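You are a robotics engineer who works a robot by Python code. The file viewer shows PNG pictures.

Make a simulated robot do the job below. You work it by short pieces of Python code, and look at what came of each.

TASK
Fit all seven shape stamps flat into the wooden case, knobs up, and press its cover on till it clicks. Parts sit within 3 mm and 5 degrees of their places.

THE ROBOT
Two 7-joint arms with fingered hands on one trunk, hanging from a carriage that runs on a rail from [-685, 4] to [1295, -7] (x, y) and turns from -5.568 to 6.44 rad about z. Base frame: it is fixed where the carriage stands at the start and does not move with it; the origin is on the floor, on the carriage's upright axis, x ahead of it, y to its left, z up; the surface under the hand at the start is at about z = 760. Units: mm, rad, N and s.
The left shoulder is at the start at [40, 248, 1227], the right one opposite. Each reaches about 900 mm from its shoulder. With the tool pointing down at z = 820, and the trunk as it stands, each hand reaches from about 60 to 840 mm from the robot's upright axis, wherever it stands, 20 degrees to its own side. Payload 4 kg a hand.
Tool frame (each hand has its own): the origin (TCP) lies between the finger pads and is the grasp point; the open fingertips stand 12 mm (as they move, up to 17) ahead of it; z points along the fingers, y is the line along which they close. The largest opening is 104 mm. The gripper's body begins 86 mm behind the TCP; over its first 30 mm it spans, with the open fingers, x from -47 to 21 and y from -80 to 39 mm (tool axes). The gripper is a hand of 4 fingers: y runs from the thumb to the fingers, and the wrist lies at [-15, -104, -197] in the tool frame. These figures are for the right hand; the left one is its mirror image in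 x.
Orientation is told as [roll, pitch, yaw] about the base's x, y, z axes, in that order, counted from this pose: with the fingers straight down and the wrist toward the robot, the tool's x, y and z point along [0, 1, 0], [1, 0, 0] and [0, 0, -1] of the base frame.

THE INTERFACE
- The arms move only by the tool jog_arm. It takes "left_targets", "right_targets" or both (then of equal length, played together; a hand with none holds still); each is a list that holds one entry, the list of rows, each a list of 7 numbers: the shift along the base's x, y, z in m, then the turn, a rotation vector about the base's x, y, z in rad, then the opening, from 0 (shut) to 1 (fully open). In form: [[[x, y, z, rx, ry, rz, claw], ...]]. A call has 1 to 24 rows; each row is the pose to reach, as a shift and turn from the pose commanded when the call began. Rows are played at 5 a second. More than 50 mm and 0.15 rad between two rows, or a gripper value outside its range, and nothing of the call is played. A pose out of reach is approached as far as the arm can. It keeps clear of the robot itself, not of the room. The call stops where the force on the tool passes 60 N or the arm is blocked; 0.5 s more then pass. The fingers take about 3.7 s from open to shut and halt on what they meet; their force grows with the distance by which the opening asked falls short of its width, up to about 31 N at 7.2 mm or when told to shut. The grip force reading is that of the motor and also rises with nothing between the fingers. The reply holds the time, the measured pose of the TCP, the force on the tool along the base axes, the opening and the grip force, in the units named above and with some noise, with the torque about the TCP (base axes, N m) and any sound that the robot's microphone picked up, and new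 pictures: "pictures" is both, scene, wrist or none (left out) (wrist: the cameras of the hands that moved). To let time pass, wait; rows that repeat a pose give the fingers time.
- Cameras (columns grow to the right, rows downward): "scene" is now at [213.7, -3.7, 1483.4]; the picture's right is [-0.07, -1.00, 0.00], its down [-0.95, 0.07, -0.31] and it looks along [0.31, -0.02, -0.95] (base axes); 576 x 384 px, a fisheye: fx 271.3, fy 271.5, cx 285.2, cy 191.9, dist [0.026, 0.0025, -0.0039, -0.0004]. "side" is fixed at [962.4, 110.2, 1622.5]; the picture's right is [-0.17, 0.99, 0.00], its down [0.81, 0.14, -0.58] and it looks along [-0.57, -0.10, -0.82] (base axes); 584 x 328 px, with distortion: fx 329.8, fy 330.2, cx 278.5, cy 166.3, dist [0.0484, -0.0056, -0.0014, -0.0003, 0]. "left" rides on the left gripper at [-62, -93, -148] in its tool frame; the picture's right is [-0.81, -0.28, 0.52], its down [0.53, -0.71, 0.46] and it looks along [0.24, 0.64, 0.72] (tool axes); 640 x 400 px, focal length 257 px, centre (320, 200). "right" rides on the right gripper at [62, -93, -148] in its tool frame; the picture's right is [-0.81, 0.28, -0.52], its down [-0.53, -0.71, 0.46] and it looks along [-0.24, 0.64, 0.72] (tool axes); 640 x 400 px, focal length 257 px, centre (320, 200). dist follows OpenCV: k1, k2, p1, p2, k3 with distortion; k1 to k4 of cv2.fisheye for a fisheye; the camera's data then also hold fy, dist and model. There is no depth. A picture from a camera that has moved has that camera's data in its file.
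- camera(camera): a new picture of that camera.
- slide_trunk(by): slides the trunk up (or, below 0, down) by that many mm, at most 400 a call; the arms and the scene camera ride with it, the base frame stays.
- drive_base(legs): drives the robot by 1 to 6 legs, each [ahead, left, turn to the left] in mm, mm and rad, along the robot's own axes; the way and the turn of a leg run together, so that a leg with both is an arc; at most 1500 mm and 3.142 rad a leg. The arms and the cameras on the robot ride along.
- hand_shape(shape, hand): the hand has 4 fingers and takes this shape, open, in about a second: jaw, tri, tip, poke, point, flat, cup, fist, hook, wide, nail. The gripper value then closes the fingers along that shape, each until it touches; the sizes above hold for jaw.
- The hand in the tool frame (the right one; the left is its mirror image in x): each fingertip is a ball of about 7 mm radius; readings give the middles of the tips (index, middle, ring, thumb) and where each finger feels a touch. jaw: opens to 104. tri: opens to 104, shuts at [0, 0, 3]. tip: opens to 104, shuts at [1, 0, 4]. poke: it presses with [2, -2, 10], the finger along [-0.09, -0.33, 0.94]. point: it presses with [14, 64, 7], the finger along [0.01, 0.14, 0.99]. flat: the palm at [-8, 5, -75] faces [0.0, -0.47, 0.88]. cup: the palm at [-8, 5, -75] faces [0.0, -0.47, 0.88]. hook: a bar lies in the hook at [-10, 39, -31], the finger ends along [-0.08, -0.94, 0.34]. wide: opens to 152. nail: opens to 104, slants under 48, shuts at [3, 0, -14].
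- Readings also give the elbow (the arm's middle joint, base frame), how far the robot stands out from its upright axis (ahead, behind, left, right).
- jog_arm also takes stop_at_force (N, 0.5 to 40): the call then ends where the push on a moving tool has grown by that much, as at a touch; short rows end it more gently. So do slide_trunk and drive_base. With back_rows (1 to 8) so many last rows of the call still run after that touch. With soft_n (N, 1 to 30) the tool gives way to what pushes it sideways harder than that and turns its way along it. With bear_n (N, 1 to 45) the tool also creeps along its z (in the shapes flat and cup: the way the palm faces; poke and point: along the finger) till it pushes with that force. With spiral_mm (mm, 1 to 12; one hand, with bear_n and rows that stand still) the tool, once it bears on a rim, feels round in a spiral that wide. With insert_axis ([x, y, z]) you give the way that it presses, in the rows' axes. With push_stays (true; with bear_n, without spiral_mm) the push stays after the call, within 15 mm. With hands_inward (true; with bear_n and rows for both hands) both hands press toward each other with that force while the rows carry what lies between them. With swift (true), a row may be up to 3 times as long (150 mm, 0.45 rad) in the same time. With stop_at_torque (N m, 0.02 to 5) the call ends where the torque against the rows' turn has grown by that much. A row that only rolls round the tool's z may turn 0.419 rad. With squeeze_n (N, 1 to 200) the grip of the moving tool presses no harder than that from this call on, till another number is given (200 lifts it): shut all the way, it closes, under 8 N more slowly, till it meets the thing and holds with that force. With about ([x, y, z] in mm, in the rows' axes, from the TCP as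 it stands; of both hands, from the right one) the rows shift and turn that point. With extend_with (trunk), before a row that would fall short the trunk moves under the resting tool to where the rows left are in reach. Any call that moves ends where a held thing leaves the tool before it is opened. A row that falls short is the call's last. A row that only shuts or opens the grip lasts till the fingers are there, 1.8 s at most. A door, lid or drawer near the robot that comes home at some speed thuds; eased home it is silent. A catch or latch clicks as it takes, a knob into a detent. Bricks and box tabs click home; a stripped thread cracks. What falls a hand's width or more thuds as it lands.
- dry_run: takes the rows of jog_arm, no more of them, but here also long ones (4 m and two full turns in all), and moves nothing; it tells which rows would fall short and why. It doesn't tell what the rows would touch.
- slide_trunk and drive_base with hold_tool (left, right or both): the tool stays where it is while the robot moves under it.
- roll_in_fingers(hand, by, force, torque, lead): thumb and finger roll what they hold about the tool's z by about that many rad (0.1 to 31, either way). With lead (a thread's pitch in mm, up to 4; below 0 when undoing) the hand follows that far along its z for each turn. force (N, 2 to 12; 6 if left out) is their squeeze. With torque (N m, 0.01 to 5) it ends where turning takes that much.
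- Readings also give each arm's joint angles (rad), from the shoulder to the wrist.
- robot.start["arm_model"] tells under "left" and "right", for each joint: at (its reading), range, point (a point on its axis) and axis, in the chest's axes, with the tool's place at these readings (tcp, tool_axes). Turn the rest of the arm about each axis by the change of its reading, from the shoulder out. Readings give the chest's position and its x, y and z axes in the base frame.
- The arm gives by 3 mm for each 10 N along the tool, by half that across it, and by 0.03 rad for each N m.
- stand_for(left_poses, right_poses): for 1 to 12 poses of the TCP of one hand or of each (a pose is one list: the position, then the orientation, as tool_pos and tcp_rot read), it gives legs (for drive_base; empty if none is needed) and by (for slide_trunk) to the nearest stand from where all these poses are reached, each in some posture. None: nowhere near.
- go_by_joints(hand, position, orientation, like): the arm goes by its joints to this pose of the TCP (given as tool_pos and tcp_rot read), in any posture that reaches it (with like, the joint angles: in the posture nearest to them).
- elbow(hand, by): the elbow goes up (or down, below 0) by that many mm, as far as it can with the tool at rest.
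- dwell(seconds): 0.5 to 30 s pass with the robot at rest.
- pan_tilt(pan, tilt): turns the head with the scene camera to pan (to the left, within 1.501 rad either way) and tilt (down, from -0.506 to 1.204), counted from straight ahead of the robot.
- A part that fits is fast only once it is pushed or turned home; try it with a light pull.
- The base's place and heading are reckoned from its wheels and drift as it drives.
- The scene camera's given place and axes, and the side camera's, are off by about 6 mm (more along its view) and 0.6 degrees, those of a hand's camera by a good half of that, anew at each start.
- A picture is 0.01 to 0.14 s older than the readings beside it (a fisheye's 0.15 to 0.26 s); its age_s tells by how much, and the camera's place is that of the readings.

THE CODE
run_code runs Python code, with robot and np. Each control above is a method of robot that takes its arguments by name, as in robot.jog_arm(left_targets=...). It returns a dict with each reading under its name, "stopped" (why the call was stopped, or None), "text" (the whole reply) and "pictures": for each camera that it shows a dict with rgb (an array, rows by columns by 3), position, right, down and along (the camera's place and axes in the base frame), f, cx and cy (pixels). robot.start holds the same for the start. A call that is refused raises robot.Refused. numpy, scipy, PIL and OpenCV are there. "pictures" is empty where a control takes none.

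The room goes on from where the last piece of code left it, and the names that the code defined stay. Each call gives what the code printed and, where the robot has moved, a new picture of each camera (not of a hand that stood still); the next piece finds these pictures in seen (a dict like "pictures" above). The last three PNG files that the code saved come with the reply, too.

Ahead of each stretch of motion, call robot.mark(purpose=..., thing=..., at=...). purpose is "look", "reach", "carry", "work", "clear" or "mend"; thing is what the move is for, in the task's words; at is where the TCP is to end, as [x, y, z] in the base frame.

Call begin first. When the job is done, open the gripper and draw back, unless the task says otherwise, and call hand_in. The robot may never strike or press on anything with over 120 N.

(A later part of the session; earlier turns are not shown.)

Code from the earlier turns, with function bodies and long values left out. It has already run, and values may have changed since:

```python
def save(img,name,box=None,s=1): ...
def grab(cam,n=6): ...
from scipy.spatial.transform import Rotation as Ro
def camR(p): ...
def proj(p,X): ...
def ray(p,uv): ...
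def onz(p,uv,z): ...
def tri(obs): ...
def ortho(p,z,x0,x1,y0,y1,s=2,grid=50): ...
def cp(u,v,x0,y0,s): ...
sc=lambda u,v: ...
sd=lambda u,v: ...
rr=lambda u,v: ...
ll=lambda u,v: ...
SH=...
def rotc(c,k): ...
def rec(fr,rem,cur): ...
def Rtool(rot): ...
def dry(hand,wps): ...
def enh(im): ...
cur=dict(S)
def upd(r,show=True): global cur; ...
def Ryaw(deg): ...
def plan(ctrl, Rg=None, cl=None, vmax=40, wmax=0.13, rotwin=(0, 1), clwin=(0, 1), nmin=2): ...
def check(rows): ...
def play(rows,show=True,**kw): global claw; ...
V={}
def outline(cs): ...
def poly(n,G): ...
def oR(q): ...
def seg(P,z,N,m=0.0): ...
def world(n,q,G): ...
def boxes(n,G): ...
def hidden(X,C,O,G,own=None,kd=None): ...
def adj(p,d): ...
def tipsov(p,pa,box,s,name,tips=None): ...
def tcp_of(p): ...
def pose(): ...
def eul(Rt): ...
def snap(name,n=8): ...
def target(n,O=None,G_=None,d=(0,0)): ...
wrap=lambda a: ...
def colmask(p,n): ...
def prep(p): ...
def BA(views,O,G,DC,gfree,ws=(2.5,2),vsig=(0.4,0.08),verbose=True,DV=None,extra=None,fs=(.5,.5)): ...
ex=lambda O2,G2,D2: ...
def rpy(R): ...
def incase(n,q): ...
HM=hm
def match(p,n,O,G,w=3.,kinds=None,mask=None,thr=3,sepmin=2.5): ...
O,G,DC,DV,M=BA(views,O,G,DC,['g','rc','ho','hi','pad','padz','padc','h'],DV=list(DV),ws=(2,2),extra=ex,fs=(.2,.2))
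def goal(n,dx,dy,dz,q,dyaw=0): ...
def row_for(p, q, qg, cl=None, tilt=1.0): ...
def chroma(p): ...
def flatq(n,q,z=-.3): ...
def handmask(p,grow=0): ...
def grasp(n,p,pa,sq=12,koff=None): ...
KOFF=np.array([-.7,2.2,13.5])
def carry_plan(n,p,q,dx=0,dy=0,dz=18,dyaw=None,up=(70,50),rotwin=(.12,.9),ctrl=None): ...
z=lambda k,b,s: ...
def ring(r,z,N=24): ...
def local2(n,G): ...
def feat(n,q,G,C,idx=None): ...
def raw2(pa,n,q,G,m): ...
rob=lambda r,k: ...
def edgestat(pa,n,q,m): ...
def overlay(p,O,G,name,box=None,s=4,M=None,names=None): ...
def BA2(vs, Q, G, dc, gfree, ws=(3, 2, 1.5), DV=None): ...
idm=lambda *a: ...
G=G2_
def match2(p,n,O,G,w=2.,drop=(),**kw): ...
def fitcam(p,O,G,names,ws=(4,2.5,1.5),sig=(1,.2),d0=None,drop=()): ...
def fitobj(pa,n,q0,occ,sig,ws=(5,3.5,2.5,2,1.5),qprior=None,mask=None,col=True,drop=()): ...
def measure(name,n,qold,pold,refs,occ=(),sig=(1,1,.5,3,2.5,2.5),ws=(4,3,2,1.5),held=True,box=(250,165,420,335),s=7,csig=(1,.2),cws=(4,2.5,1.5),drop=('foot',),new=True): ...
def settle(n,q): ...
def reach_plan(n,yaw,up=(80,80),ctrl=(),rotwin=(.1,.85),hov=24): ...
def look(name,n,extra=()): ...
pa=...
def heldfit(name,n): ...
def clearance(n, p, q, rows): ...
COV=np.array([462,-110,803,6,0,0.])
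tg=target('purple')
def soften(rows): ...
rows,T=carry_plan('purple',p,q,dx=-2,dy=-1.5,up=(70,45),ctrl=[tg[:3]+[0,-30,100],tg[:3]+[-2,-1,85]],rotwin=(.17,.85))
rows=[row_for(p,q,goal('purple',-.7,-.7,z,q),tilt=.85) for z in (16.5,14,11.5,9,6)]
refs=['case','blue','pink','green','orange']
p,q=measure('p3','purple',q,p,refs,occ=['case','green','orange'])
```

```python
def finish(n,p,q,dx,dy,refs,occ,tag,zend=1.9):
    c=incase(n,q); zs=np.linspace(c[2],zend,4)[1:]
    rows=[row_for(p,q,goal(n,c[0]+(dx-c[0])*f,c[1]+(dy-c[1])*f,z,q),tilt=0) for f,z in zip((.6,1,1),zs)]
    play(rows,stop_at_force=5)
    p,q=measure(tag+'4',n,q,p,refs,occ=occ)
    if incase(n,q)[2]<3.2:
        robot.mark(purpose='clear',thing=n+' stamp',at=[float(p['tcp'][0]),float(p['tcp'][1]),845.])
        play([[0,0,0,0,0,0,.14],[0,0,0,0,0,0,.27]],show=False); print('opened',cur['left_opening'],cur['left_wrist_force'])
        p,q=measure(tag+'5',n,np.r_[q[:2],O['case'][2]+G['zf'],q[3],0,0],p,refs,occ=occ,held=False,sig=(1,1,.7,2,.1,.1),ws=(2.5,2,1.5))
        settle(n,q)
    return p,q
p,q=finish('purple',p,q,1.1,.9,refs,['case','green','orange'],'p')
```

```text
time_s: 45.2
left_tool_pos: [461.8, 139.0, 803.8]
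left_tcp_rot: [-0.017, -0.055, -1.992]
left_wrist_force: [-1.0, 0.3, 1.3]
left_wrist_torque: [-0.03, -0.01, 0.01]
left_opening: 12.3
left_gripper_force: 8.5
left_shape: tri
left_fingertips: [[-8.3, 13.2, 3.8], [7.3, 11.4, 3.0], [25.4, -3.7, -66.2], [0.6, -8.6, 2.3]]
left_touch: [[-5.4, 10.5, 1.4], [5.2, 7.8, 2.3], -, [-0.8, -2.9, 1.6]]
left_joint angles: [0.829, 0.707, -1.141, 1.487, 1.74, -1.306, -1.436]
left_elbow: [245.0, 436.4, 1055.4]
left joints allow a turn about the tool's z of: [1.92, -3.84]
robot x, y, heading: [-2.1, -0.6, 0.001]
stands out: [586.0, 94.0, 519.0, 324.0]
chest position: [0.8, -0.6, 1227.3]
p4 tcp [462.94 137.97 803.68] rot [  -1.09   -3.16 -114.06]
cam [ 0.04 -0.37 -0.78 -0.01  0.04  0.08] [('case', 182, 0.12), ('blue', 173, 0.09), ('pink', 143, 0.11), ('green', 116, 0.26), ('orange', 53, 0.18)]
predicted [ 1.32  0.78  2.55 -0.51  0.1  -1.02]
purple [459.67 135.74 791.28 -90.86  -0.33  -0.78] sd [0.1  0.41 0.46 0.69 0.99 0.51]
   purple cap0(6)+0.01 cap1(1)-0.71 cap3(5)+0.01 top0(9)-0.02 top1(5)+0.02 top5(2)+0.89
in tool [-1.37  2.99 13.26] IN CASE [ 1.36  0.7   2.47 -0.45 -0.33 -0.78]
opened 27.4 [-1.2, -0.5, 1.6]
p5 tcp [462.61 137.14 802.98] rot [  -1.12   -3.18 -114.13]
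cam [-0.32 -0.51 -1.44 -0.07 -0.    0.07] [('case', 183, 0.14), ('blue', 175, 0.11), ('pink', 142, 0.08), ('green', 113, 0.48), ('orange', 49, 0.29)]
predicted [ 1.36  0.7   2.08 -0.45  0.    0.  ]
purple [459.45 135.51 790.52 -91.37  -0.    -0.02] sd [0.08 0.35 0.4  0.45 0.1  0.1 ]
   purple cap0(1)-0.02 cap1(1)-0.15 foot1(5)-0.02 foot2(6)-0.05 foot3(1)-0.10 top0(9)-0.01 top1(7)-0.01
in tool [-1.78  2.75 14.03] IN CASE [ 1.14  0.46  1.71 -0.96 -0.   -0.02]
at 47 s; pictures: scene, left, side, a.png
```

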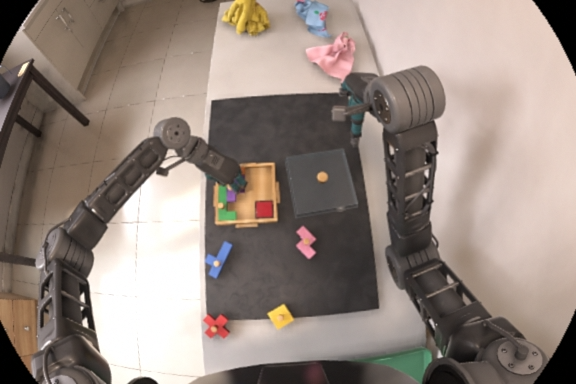

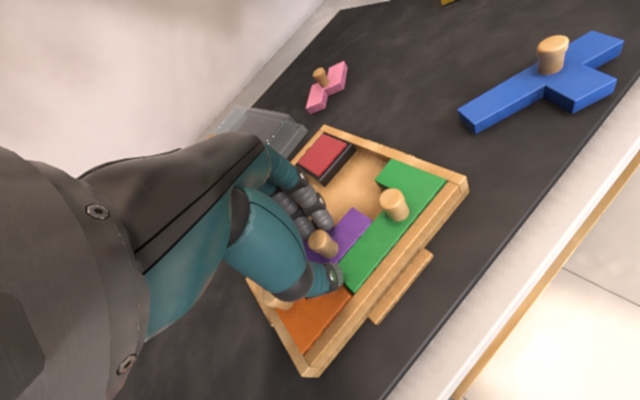

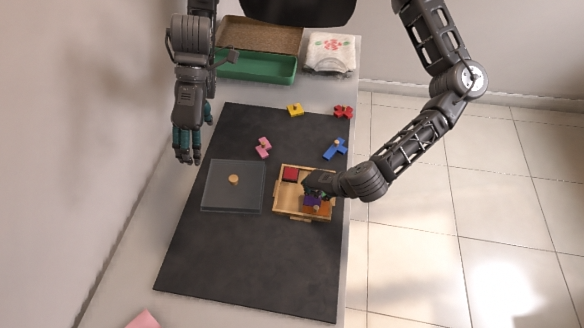

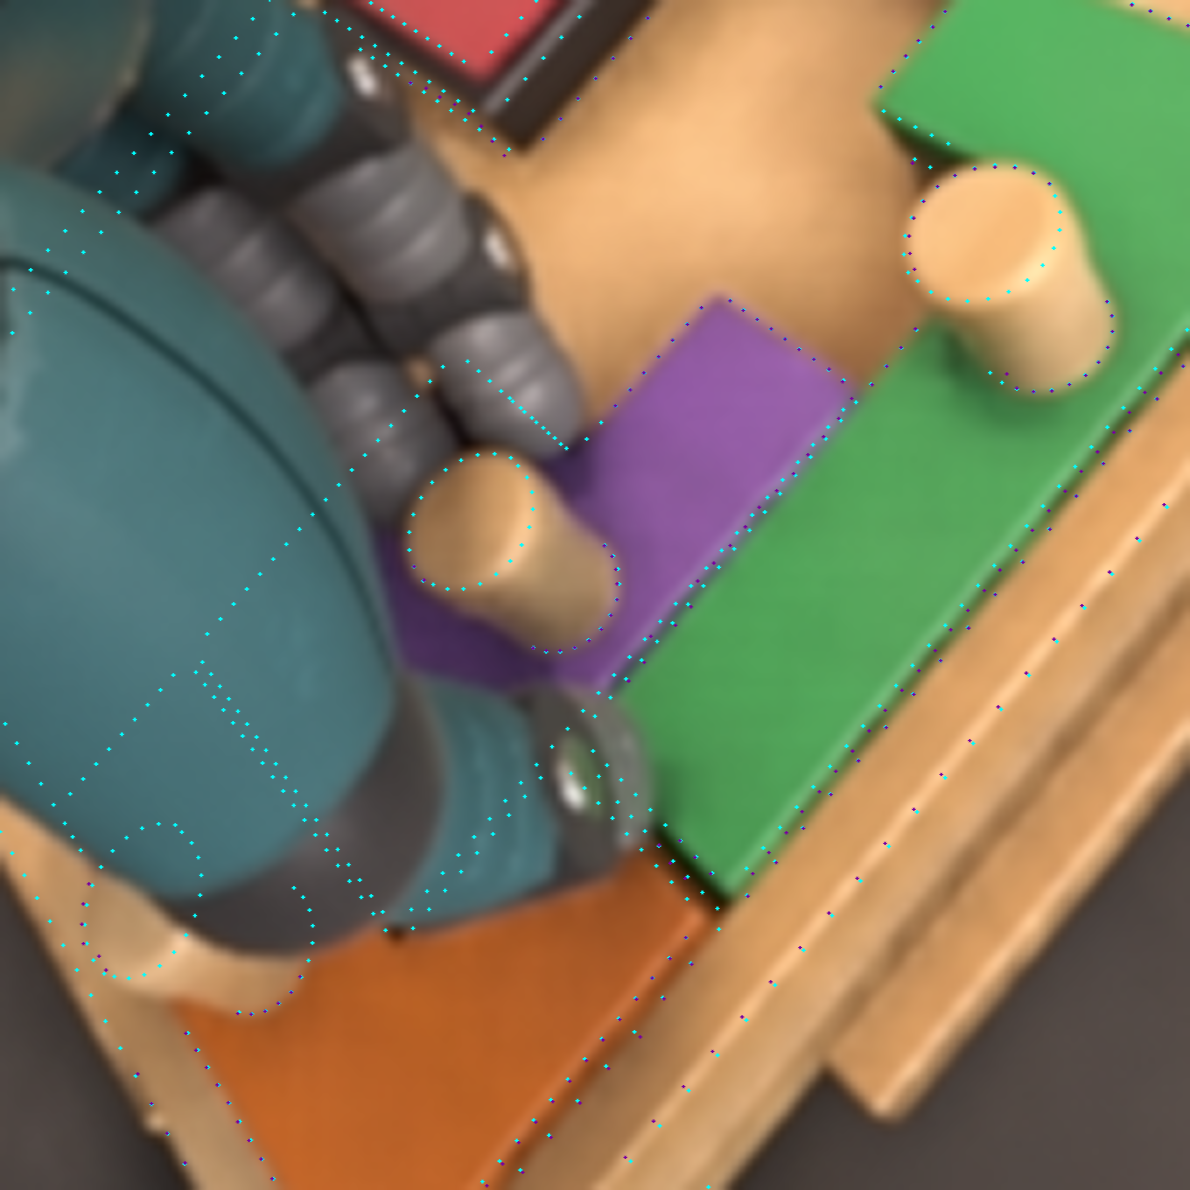

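```python
KOFF=np.array([-.6,2.4,13.0])
rows,T,ok=reach_plan('pink',-95)
if ok:
    robot.mark(purpose='reach',thing='pink S stamp',at=[float(x) for x in T])
    play(rows); p,pa=look('k0','pink')
```

```text
to [301.3 -54.3 795.8] 10 0.057
[[463.0, 137.0, 816.0], [461.0, 135.0, 842.0], [442.0, 113.0, 867.0], [417.0, 83.0, 872.0], [392.0, 53.0, 871.0], [367.0, 24.0, 867.0], [342.0, -6.0, 859.0], [318.0, -34.0, 847.0], [304.0, -51.0, 832.0], [301.0, -54.0, 820.0]]
DRY: every row is in reach
time_s: 49.0
left_tool_pos: [301.8, -53.2, 818.8]
left_tcp_rot: [0.0, 0.0, -1.652]
left_wrist_force: [1.0, -0.2, 0.8]
left_wrist_torque: [-0.03, 0.02, 0.01]
left_opening: 32.3
left_gripper_force: 0.1
left_shape: tri
left_fingertips: [[-9.2, 23.6, 4.0], [8.5, 24.1, 3.5], [25.0, -6.7, -56.0], [-0.3, -24.2, 3.0]]
left_joint angles: [0.719, 0.55, -1.36, 2.044, 1.005, -1.021, -0.314]
left_elbow: [237.4, 394.2, 1013.3]
left joints allow a turn about the tool's z of: [2.618, -2.269]
robot x, y, heading: [-2.1, -0.6, 0.001]
stands out: [586.0, 94.0, 461.0, 324.0]
chest position: [0.8, -0.7, 1227.7]
k0 tcp [301.04 -52.2  820.04] rot [  0.04  -0.06 -94.73]
cam [ 0.36 -0.25  2.71  0.01 -0.01 -0.03] [('pink', 78, 0.11)]
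knob in tool [-0.43  2.59 35.25]
at 49 s; pictures: scene, left, side, a.png
```

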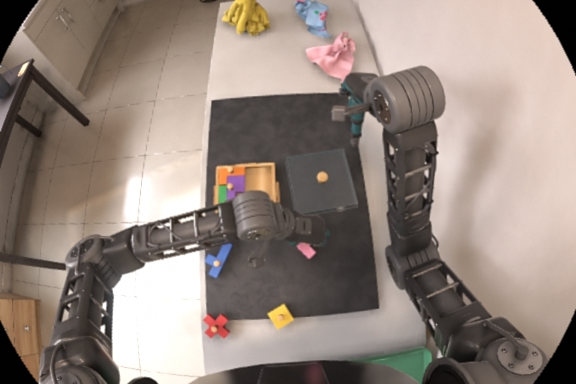

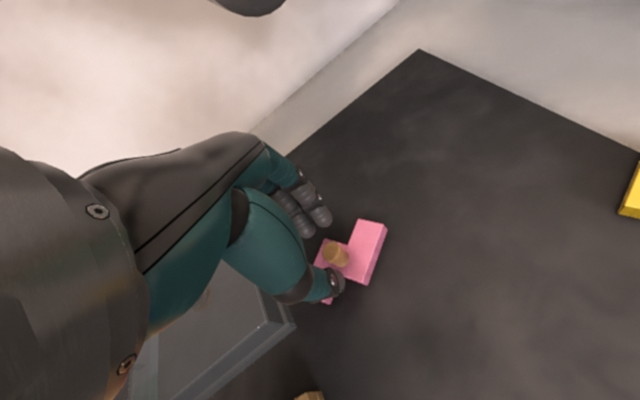

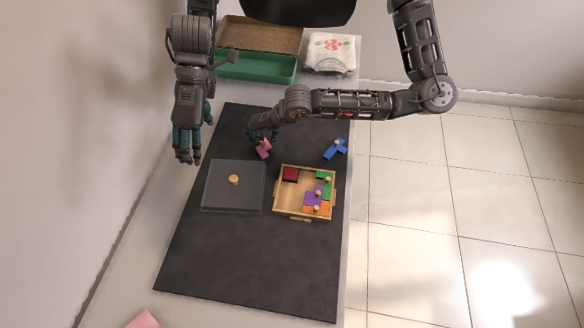

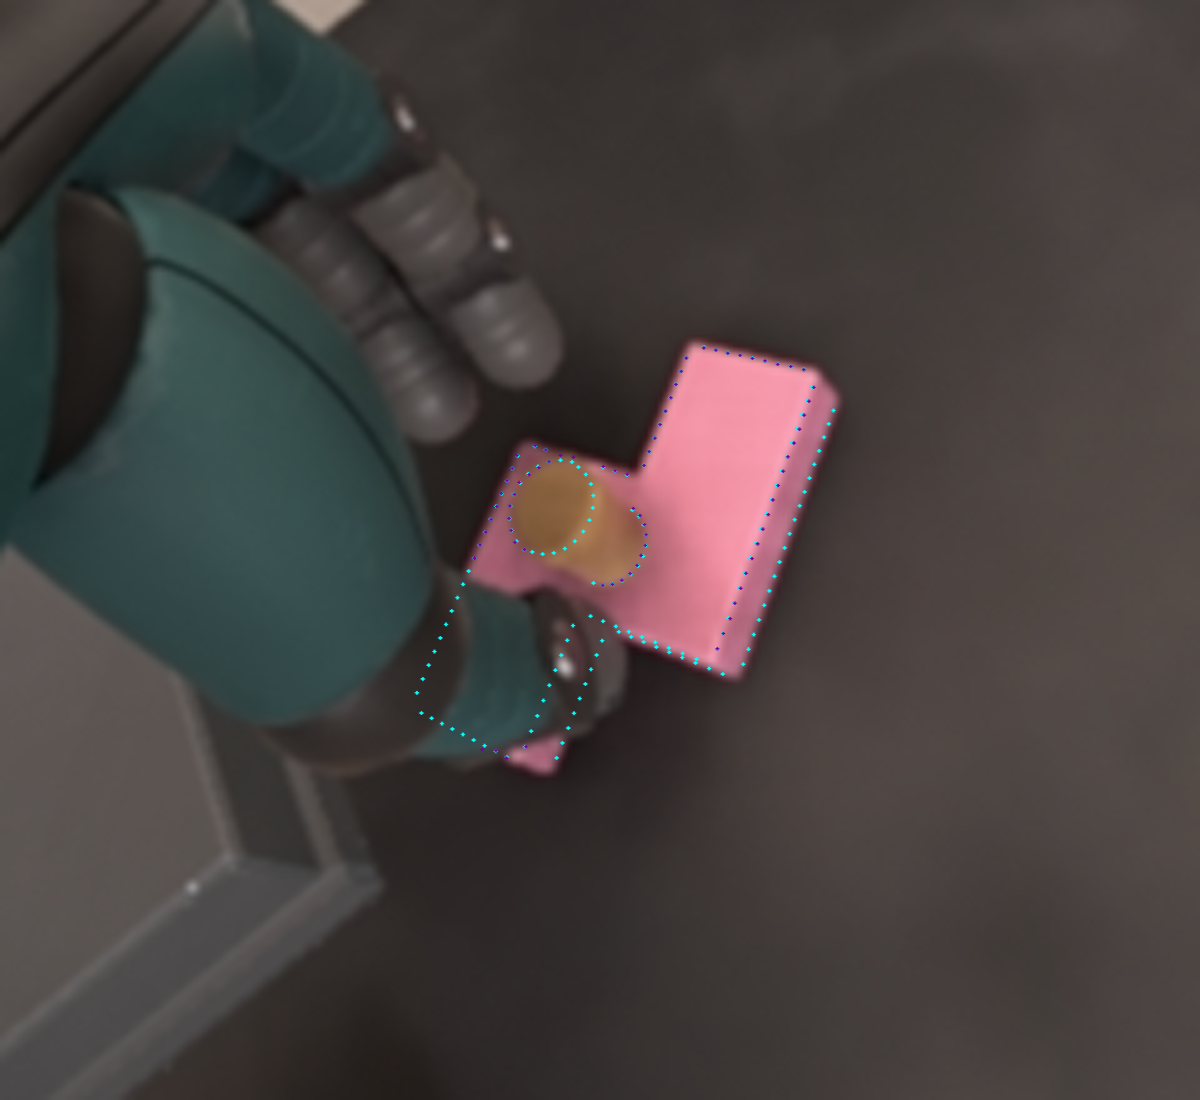

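```python
grasp('pink',p,pa,koff=np.array([-.8,2.1,12.6]))
p,q=heldfit('k1','pink')
tg=target('pink')
rows,T=carry_plan('pink',p,q,dx=0,dy=0,up=(80,45),ctrl=[tg[:3]+[-10,-20,85]],rotwin=(.17,.85)); rows=soften(rows)
clearance('pink',p,q,rows); check(rows)
```

```text
shift [  0.34  -0.54 -22.65]
time_s: 51.7
left_tool_pos: [300.6, -51.7, 797.8]
left_tcp_rot: [0.0, -0.001, -1.652]
left_wrist_force: [0.4, 1.0, -0.7]
left_mean force: [-0.02, 0.05, 0.25]
left_wrist_torque: [-0.01, -0.01, -0.01]
left_opening: 6.5
left_gripper_force: 8.5
left_shape: tri
left_fingertips: [[-8.6, 10.6, 4.2], [8.5, 9.6, 4.6], [25.0, -6.9, -62.2], [0.3, -9.7, 2.5]]
left_touch: [[-6.3, 7.0, 2.7], [5.2, 6.1, 3.0], -, [0.2, -4.9, 2.2]]
left_joint angles: [0.695, 0.543, -1.379, 1.998, 0.986, -0.983, -0.346]
left_elbow: [232.9, 388.0, 1006.6]
left joints allow a turn about the tool's z of: [2.618, -2.443]
robot x, y, heading: [-2.1, -0.6, 0.001]
stands out: [586.0, 94.0, 458.0, 324.0]
chest position: [0.8, -0.7, 1227.7]
k1 tcp [301.19 -53.93 797.24] rot [ -0.04  -0.18 -94.68]
pink [300.07 -54.88 784.6   37.58   1.46   0.33] sd [0.1  0.17 0.27 0.26 0.4  0.34]
   pink bot4(5)+0.11 bot5(4)-0.18 bot6(19)-0.01 cap2(6)+0.11 cap3(4)+0.12 top0(5)-0.13 top1(1)+0.12 top3(4)+0.04 top4(3)-0.15 top6(19)+0.08 top7(9)-0.10
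in tool [-1.03  0.99 12.65] moved [-0.42  1.74  1.84 -1.59  1.46  0.33]
to [395.6 112.  819.5] [ -0.   -0.2 -42.7] 11 0.133
[[301.0, -54.0, 810.0], [304.0, -49.0, 834.0], [314.0, -32.0, 853.0], [326.0, -11.0, 861.0], [339.0, 11.0, 865.0], [351.0, 33.0, 866.0], [364.0, 55.0, 865.0], [377.0, 77.0, 861.0], [388.0, 99.0, 852.0], [395.0, 111.0, 832.0], [396.0, 112.0, 819.0]]
clearance [22, 20, 21, 31, 40, 47, 51, 47, 29, 12, 7, 6, 5]
DRY: every row is in reach
at 52 s; pictures: scene, left, side, a.png
```

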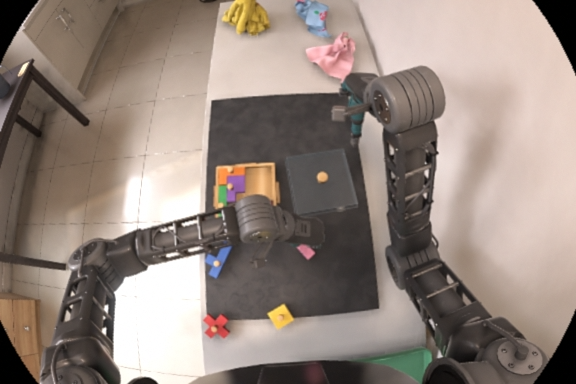

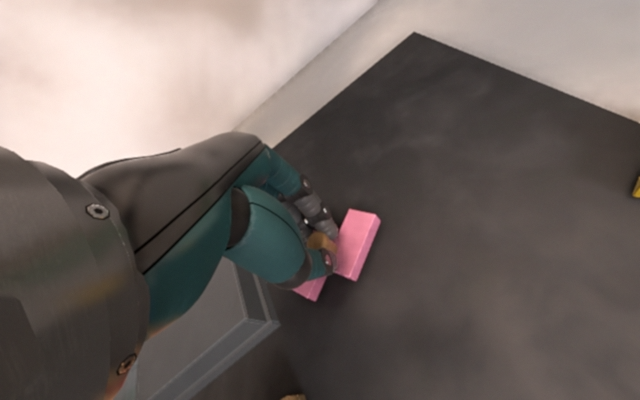

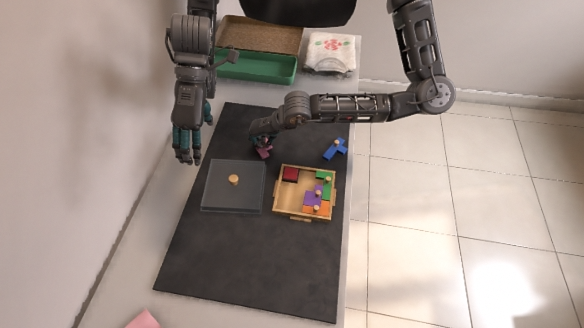

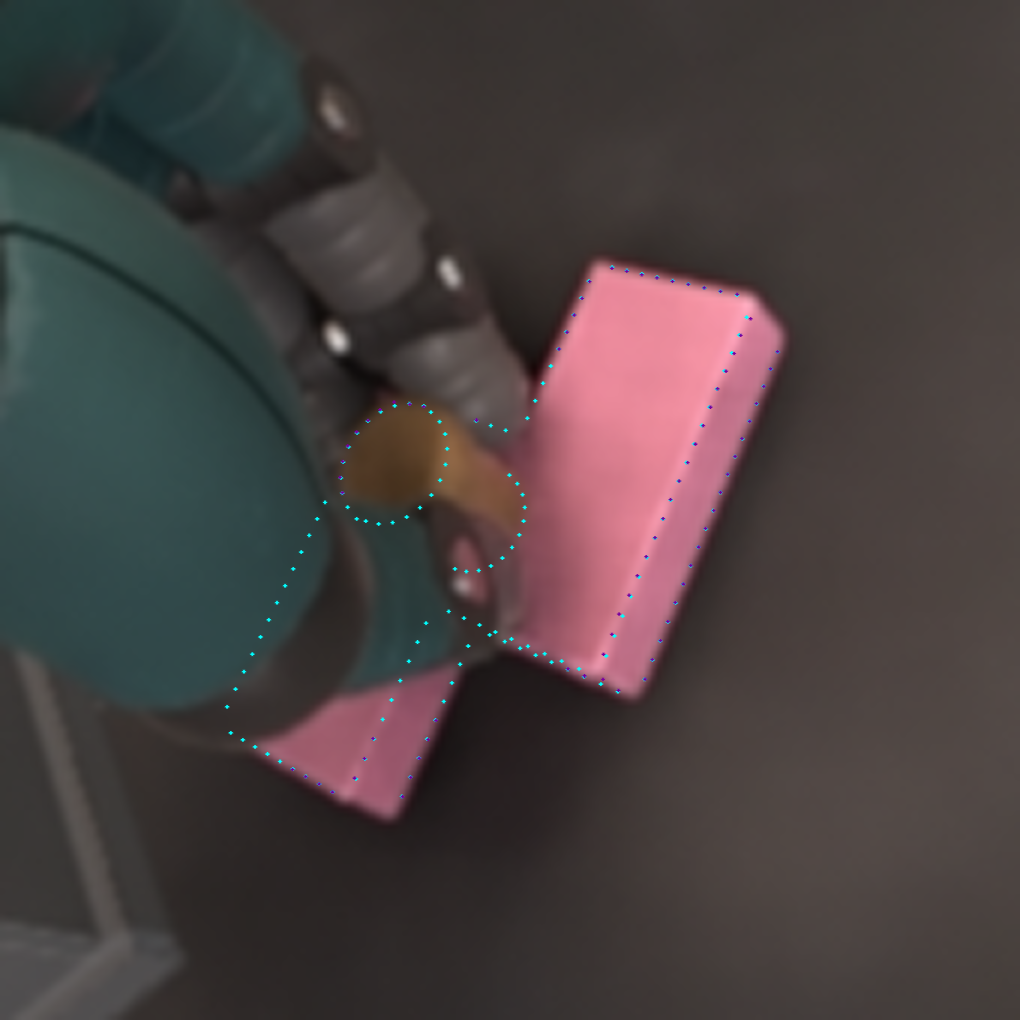

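```python
robot.mark(purpose='carry',thing='pink S stamp',at=[float(T[0]),float(T[1]),float(T[2]-16)])
play(rows)
refs=['case','green','orange','purple']
p,q=measure('k2','pink',q,p,refs,sig=(1.5,1.5,.7,5,3,3),ws=(6,4,3,2,1.5))
```

```text
time_s: 54.7
left_tool_pos: [396.1, 112.6, 820.5]
left_tcp_rot: [0.001, -0.001, -0.748]
left_wrist_force: [-0.1, 0.3, 0.6]
left_wrist_torque: [-0.01, 0.0, 0.02]
left_opening: 6.4
left_gripper_force: 8.1
left_shape: tri
left_fingertips: [[-8.5, 10.7, 3.9], [8.5, 9.6, 4.6], [24.9, -5.5, -64.7], [0.3, -9.7, 2.5]]
left_touch: [[-6.3, 7.6, 3.2], [5.0, 6.0, 2.4], -, [0.6, -4.4, 1.9]]
left_joint angles: [0.503, 0.96, -1.093, 2.203, 0.593, -0.935, 0.454]
left_elbow: [152.7, 498.9, 1051.1]
left joints allow a turn about the tool's z of: [3.665, -1.92]
robot x, y, heading: [-2.1, -0.6, 0.001]
stands out: [586.0, 94.0, 573.0, 324.0]
chest position: [-0.2, -0.3, 1227.3]
k2 tcp [395.33 112.7  819.07] rot [  0.07   0.   -42.91]
cam [-0.84 -0.98  0.01  0.12 -0.11 -0.15] [('case', 164, 0.13), ('green', 61, 0.2), ('orange', 7, 0.56)]
predicted [ 0.88 -0.02 18.75 -0.14  0.68  1.31]
pink [396.6  111.08 807.33  90.15   1.59   2.  ] sd [0.18 0.08 0.27 0.36 0.5  0.51]
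   pink bot4(5)-0.07 bot5(4)-0.30 bot6(19)-0.02 cap2(6)-0.04 cap3(3)-0.08 top0(4)-0.09 top1(1)-1.29 top3(4)-0.00 top4(3)-0.17 top6(19)+0.24 top7(9)+0.02
in tool [-0.53  0.66 12.89] IN CASE [ 0.97  0.58 18.52  0.57  1.59  2.  ]
at 55 s; pictures: scene, left, side, a.png
```

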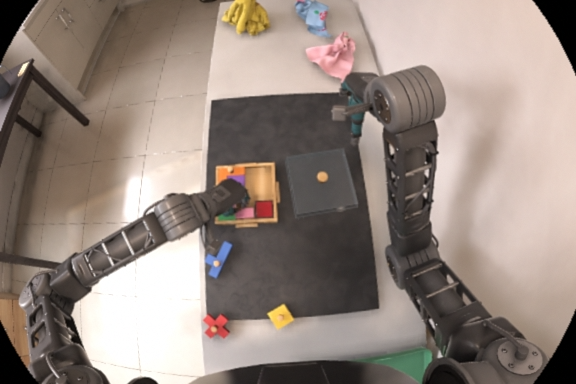

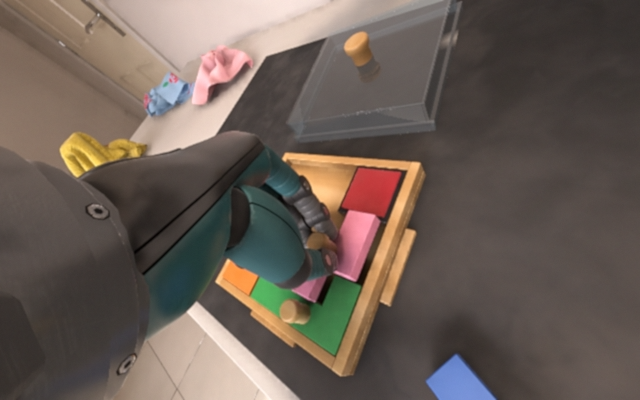

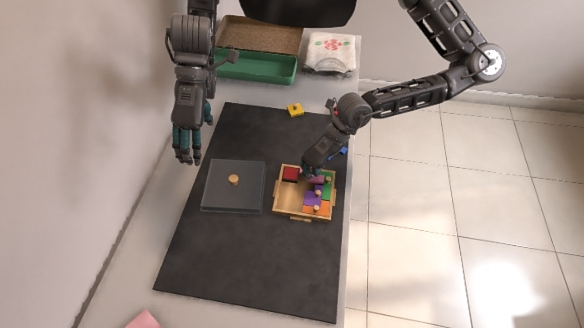

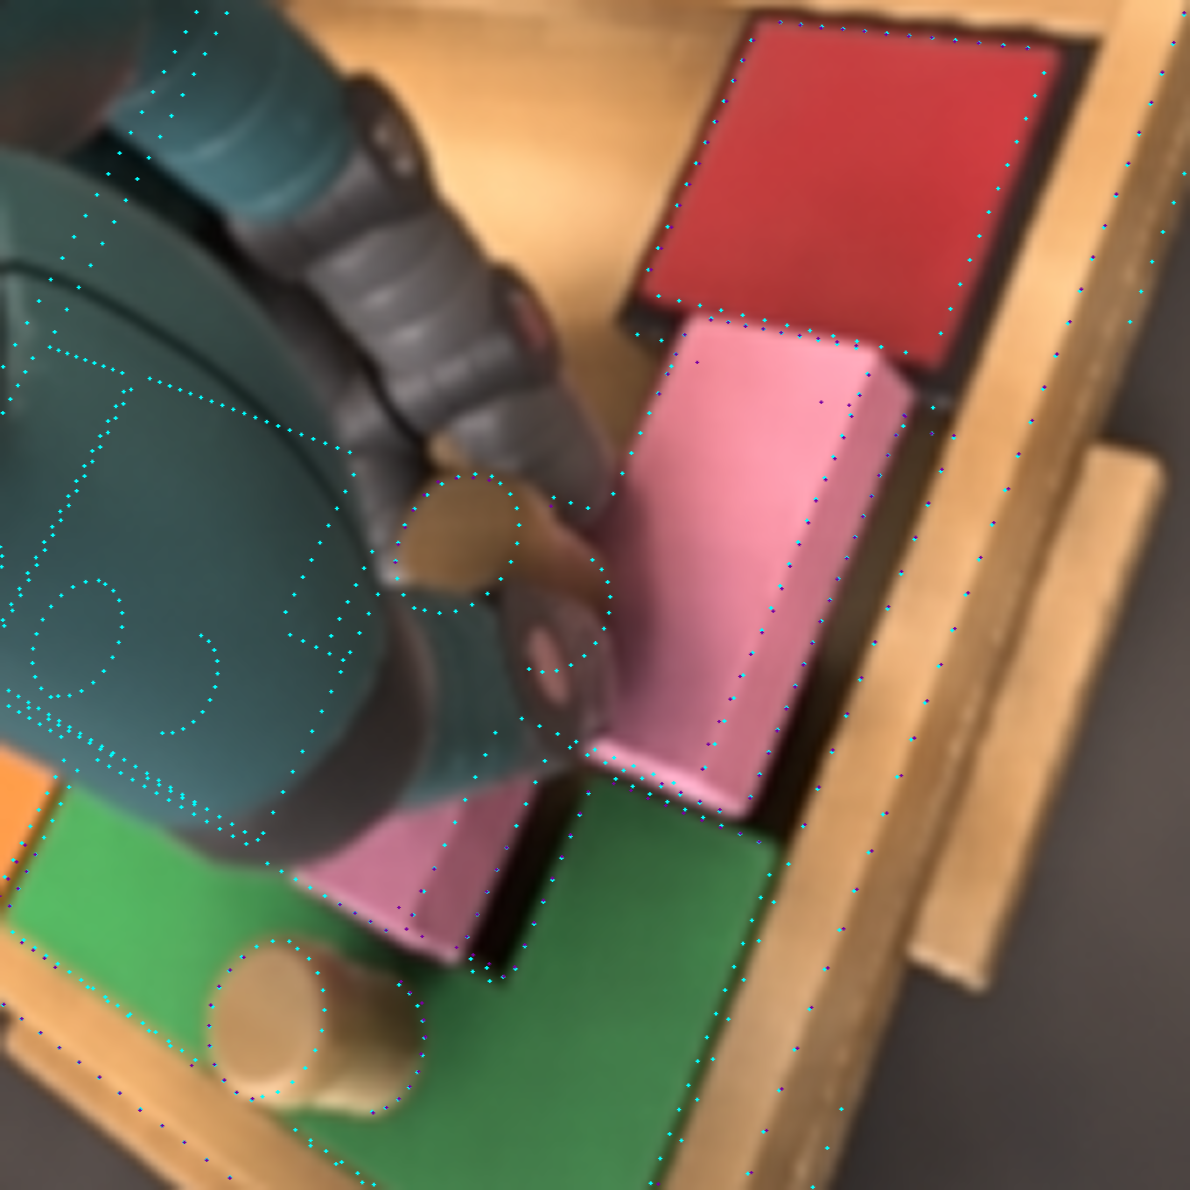

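```python
rows=[row_for(p,q,goal('pink',.4,.05,z,q),tilt=.7) for z in (16.5,14,11.5,9,6)]
play(rows,stop_at_force=3.5)
p,q=measure('k3','pink',q,p,refs,occ=['case','green','purple'])
```

```text
time_s: 56.1
left_tool_pos: [394.5, 112.4, 806.5]
left_tcp_rot: [0.004, -0.033, -0.758]
left_wrist_force: [-0.4, -0.3, 0.0]
left_wrist_torque: [-0.01, -0.03, -0.01]
left_opening: 6.4
left_gripper_force: 8.4
left_shape: tri
left_fingertips: [[-8.5, 10.7, 3.9], [8.5, 9.6, 4.6], [24.9, -5.5, -64.7], [0.3, -9.7, 2.5]]
left_touch: [[-6.1, 5.8, 2.5], [4.8, 6.0, 2.4], -, [0.3, -4.9, 2.3]]
left_joint angles: [0.468, 0.967, -1.1, 2.187, 0.546, -0.867, 0.454]
left_elbow: [142.5, 497.2, 1046.0]
left joints allow a turn about the tool's z of: [3.665, -2.094]
robot x, y, heading: [-2.1, -0.6, 0.001]
stands out: [586.0, 94.0, 574.0, 324.0]
chest position: [-0.3, -0.3, 1227.3]
k3 tcp [395.11 112.28 807.36] rot [  0.15  -1.98 -43.37]
cam [ 0.18 -0.42 -0.26  0.02 -0.06 -0.1 ] [('case', 164, 0.14), ('green', 50, 0.21), ('orange', 3, 0.47)]
predicted [-0.18  0.24  6.07  0.09  0.4   0.56]
pink [394.75 111.36 795.41  90.47   0.86   3.15] sd [0.35 0.1  0.43 0.62 0.54 0.96]
   pink cap1(1)+0.08 cap2(6)-0.00 cap3(5)-0.51 top0(2)-0.10 top1(1)-0.58 top4(4)-0.70 top6(19)+0.77 top7(8)+0.23
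in tool [-0.57 -0.24 12.32] IN CASE [-0.88  0.84  6.6   0.89  0.86  3.15]
at 56 s; pictures: scene, left, side, a.png
```

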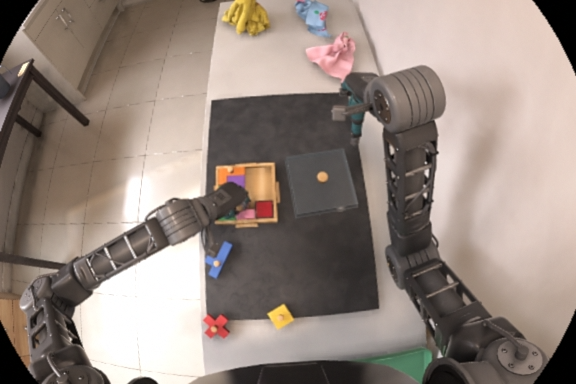

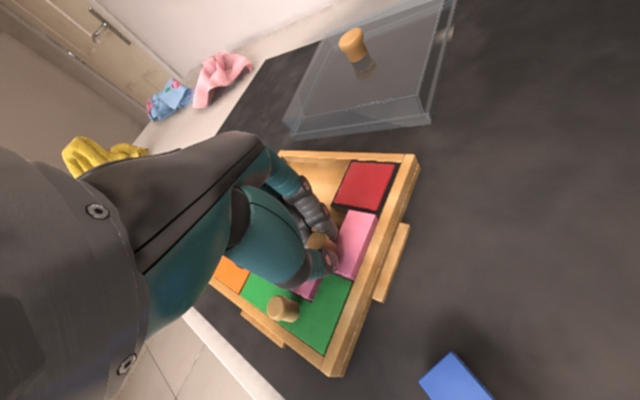

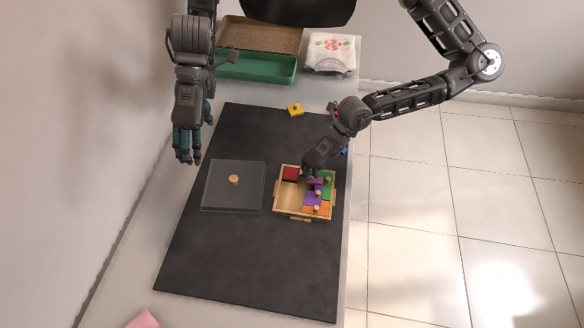

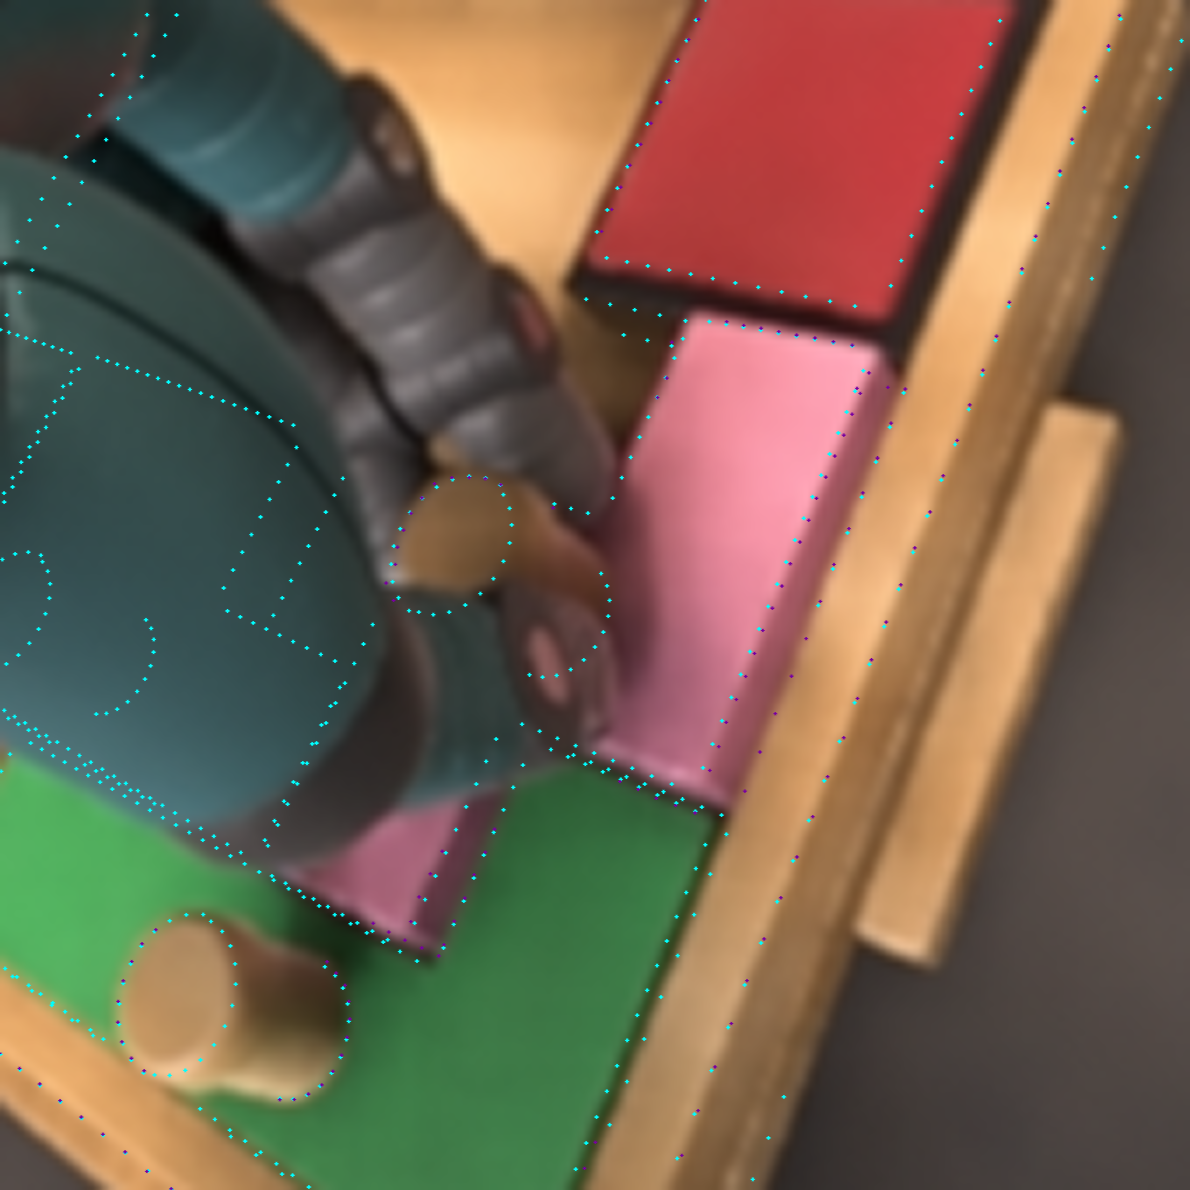

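```python
q=goal('pink',-.25,.3,6.1,q,dyaw=.15); q[4:]=[.4,.6]
p,q=finish('pink',p,q,-.9,.7,refs,['case','green','purple'],'k')
```

```text
time_s: 57.0
left_tool_pos: [394.1, 113.8, 802.5]
left_tcp_rot: [0.004, -0.033, -0.758]
left_wrist_force: [-1.3, 0.8, 2.0]
left_wrist_torque: [-0.02, 0.01, 0.02]
left_opening: 6.3
left_gripper_force: 9.0
left_shape: tri
left_fingertips: [[-9.4, 9.8, 5.1], [8.5, 9.6, 4.6], [25.5, -3.4, -65.6], [1.5, -10.3, 3.8]]
left_touch: [[-6.1, 7.4, 2.6], [5.1, 6.1, 2.4], -, [-0.3, -5.3, 2.4]]
left_joint angles: [0.459, 0.967, -1.101, 2.182, 0.538, -0.859, 0.454]
left_elbow: [147.3, 500.2, 1045.3]
left joints allow a turn about the tool's z of: [3.665, -2.094]
robot x, y, heading: [-2.1, -0.6, 0.001]
stands out: [586.0, 94.0, 575.0, 324.0]
chest position: [-0.2, -0.2, 1227.4]
k4 tcp [394.38 113.42 804.56] rot [  0.29  -1.95 -43.42]
cam [ 0.39  0.23  1.07  0.03 -0.01 -0.17] [('case', 172, 0.19), ('green', 46, 0.19), ('orange', 3, 0.54)]
predicted [-0.51  1.45  1.84  0.13  0.47  0.59]
pink [395.05 111.78 790.84  87.26  -2.02   1.15] sd [0.53 0.18 0.45 0.67 0.66 1.6 ]
   pink cap2(6)+0.08 cap3(4)+0.42 top0(3)+0.01 top1(1)+0.05 top6(19)+0.46
in tool [-0.72  0.65 12.67] IN CASE [-0.58  1.27  2.02 -2.33 -2.02  1.15]
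opened 30.7 [-0.3, -0.1, 2.2]
k5 tcp [394.54 112.9  804.85] rot [  0.27  -1.9  -43.44]
cam [ 0.66 -0.07  1.34 -0.04 -0.06 -0.17] [('case', 172, 0.2), ('green', 37, 0.18), ('orange', 3, 0.67)]
predicted [-0.58  1.27  2.08 -2.33  0.    0.  ]
pink [394.99 111.7  790.9   89.    -0.02  -0.  ] sd [0.45 0.17 0.61 0.56 0.1  0.1 ]
   pink cap2(1)-1.19 foot0(6)-0.18 foot1(6)+0.01 top0(8)+0.03 top1(2)+0.07 top6(9)+0.73
in tool [-0.49  0.03 12.69] IN CASE [-0.64  1.19  2.09 -0.59 -0.02 -0.  ]
at 59 s; pictures: scene, left, side, a.png
```

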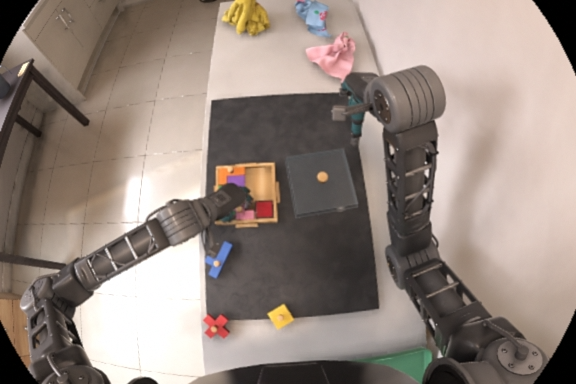

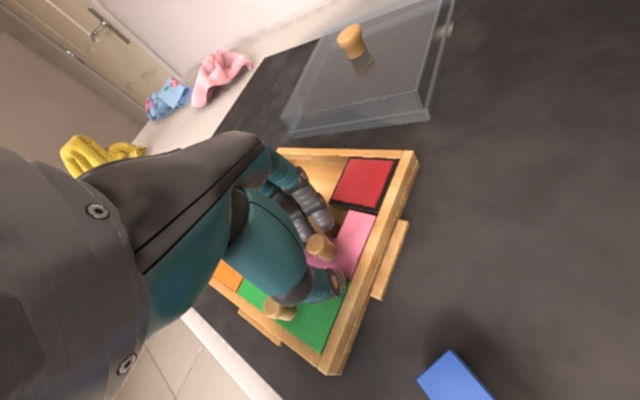

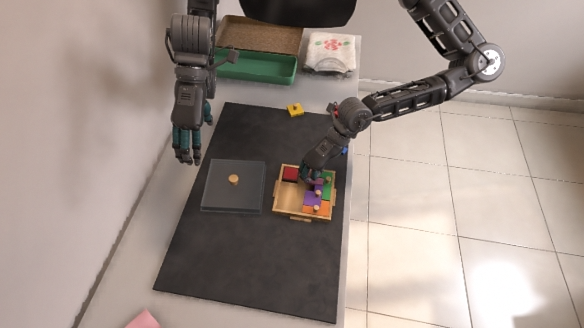

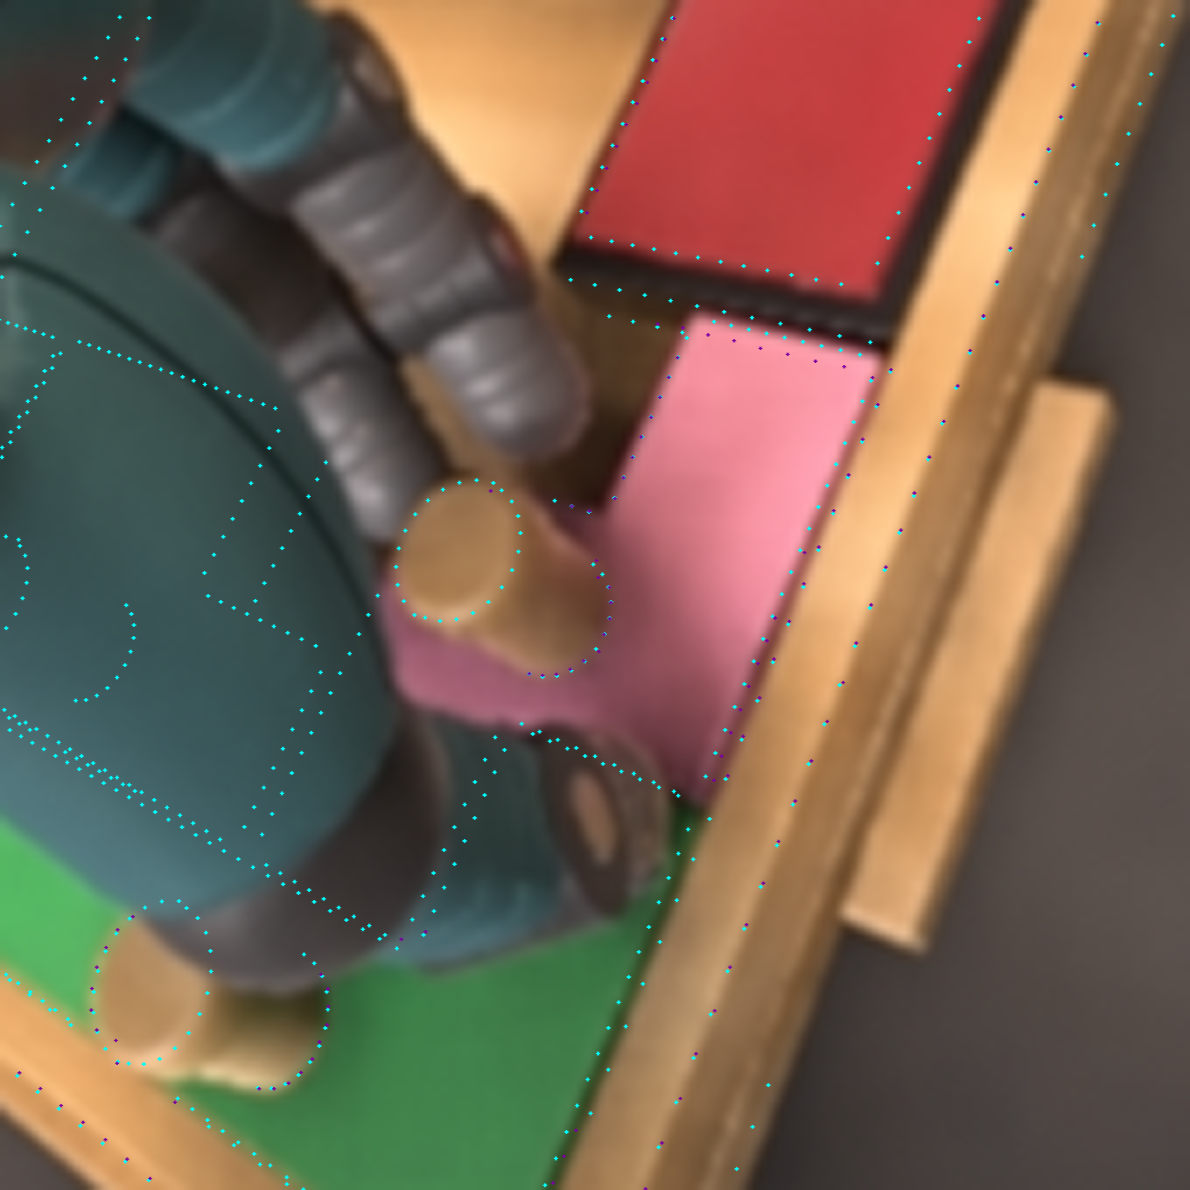

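```python
def dry2(wps):
    p0,Rc=pose(); y0=eul(Rc)[2]
    rows=[[float(x) for x in (*((np.array(w[:3])-p0)/1000),*Ro.from_matrix(Ryaw(w[3])@Rc.T).as_rotvec(),0.3)] for w in wps]
    return robot.dry_run(left_targets=[rows])['text']
yaws=list(range(-135,61,15))
_pose=pose; pp=pose(); pose=lambda:pp
for D in (0,170,200):
    print('D',D,' '*8,' '.join('%4d'%y for y in yaws))
    for n,(x,y,zz) in {'blue':(256,176,794),'blue+':(458,35,800),'yellow':(112,21,794),'yellow+':(495,72,800),'red':(91,191,790),'red+':(433,85,800),'cover':(462,-110,812),'cover+':(445,98,812)}.items():
        if D==0 and n[:4]!='blue': continue
        out=[]
        for yw in yaws:
            t=dry2([(400,110,860,-43),(x+D,y,850,yw),(x+D,y,zz,yw)])
            out.append('  ok' if t.startswith('every') else ('   S' if 'stretched' in t else '   B' if 'body' in t else '   J' if 'joint' in t else '   O' if 'other arm' in t else '   ?'))
        print('%13s'%n,' '.join(out))
pose=_pose
```

```text
D 0          -135 -120 -105  -90  -75  -60  -45  -30  -15    0   15   30   45   60
         blue   ok   ok   ok   ok   ok    J    J    J    J    J    J    J    J   ok
        blue+   ok   ok   ok   ok   ok   ok   ok   ok   ok   ok   ok   ok   ok   ok
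D 170          -135 -120 -105  -90  -75  -60  -45  -30  -15    0   15   30   45   60
         blue   ok   ok   ok   ok   ok   ok   ok   ok   ok   ok   ok   ok   ok   ok
        blue+    S    S   ok   ok   ok   ok   ok   ok   ok   ok   ok   ok   ok   ok
       yellow   ok   ok   ok   ok   ok   ok   ok   ok   ok   ok   ok   ok   ok    B
      yellow+    S    S    S    S   ok   ok   ok   ok   ok   ok   ok   ok   ok   ok
          red   ok   ok   ok   ok   ok    J    J    J    J    J    J    J    J   ok
         red+    S   ok   ok   ok   ok   ok   ok   ok   ok   ok   ok   ok   ok   ok
        cover    S    S    S    S   ok   ok   ok   ok   ok   ok    O    O    O    O
       cover+    S   ok   ok   ok   ok   ok   ok   ok   ok   ok   ok   ok   ok   ok
D 200          -135 -120 -105  -90  -75  -60  -45  -30  -15    0   15   30   45   60
         blue   ok   ok   ok   ok   ok   ok   ok   ok   ok   ok   ok   ok   ok   ok
        blue+    S    S    S    S   ok   ok   ok   ok   ok   ok   ok   ok   ok   ok
       yellow   ok   ok   ok   ok   ok   ok   ok   ok   ok   ok   ok   ok   ok   ok
      yellow+    S    S    S    S    S   ok   ok   ok   ok   ok   ok   ok   ok    S
          red   ok   ok   ok   ok   ok   ok    J    J    J    J    J    J   ok   ok
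         red+    S    S   ok   ok   ok   ok   ok   ok   ok   ok   ok   ok   ok   ok
        cover    S    S    S    S    S   ok   ok   ok   ok    O    O    O    O    O
       cover+    S    S    S   ok   ok   ok   ok   ok   ok   ok   ok   ok   ok   ok
at 59 s; pictures: scene, side
```

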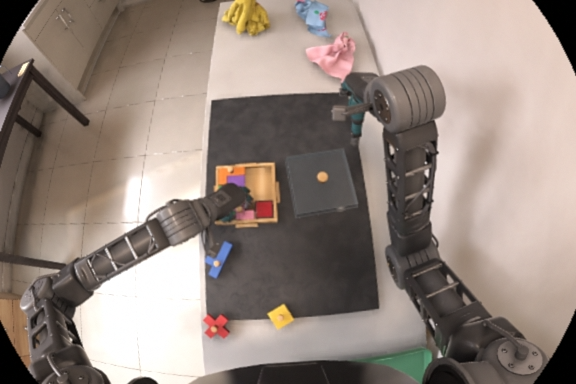

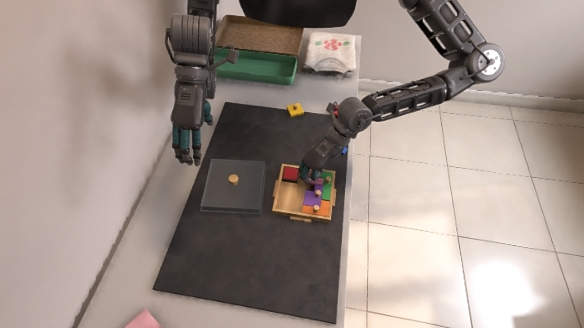

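```python
p0,_=pose()
rows=plan([p0+[0,0,50],p0+[0,0,58],np.array([425,160,862.])],Ryaw(-60),.33,rotwin=(.4,1),clwin=(.4,.8),vmax=30)
print((np.array(rows)[:,:3]*1000+p0).round(0).tolist())
if check(rows):
    robot.mark(purpose='reach',thing='blue Y stamp',at=[255.,178.,796.])
    play(rows,show=False); print(cur['left_tool_pos'],cur['stopped'])
    p=snap('m0')
    r=upd(robot.drive_base(legs=[[-190,0,0]]))
    p=snap('m1')
    overlay(adj(V['m0'],DC['left']),O,G,'a.png',(200,100,640,400),3);overlay(adj(p,DC['left']),O,G,'b.png',None,2.2);
```

```text
[[395.0, 113.0, 814.0], [395.0, 113.0, 832.0], [400.0, 121.0, 855.0], [412.0, 140.0, 862.0], [421.0, 153.0, 862.0], [425.0, 160.0, 862.0]]
DRY: every row is in reach
[425.2, 160.8, 860.8] None
m0 tcp [425.87 159.72 861.18] rot [ -0.06  -0.28 -59.99]
time_s: 62.2
left_tool_pos: [233.9, 159.8, 859.9]
left_tcp_rot: [0.0, -0.003, -1.047]
left_wrist_force: [0.7, 0.6, -0.1]
left_wrist_torque: [0.04, -0.03, -0.02]
left_opening: 33.1
left_gripper_force: 0.1
left_shape: tri
left_fingertips: [[-9.1, 24.5, 4.3], [8.9, 25.1, 3.2], [25.0, -7.1, -56.2], [0.3, -25.3, 3.4]]
left_joint angles: [0.689, 1.105, -1.096, 2.121, 1.169, -0.831, -0.136]
left_elbow: [-28.4, 527.1, 1104.3]
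robot x, y, heading: [-189.5, 4.8, 0.007]
stands out: [585.0, 94.0, 602.0, 324.0]
chest position: [-189.8, 0.0, 1229.3]
m1 tcp [235.5  160.42 860.21] rot [ -0.07  -0.36 -59.94]
at 62 s; pictures: scene, right, left, side, a.png, b.png
```

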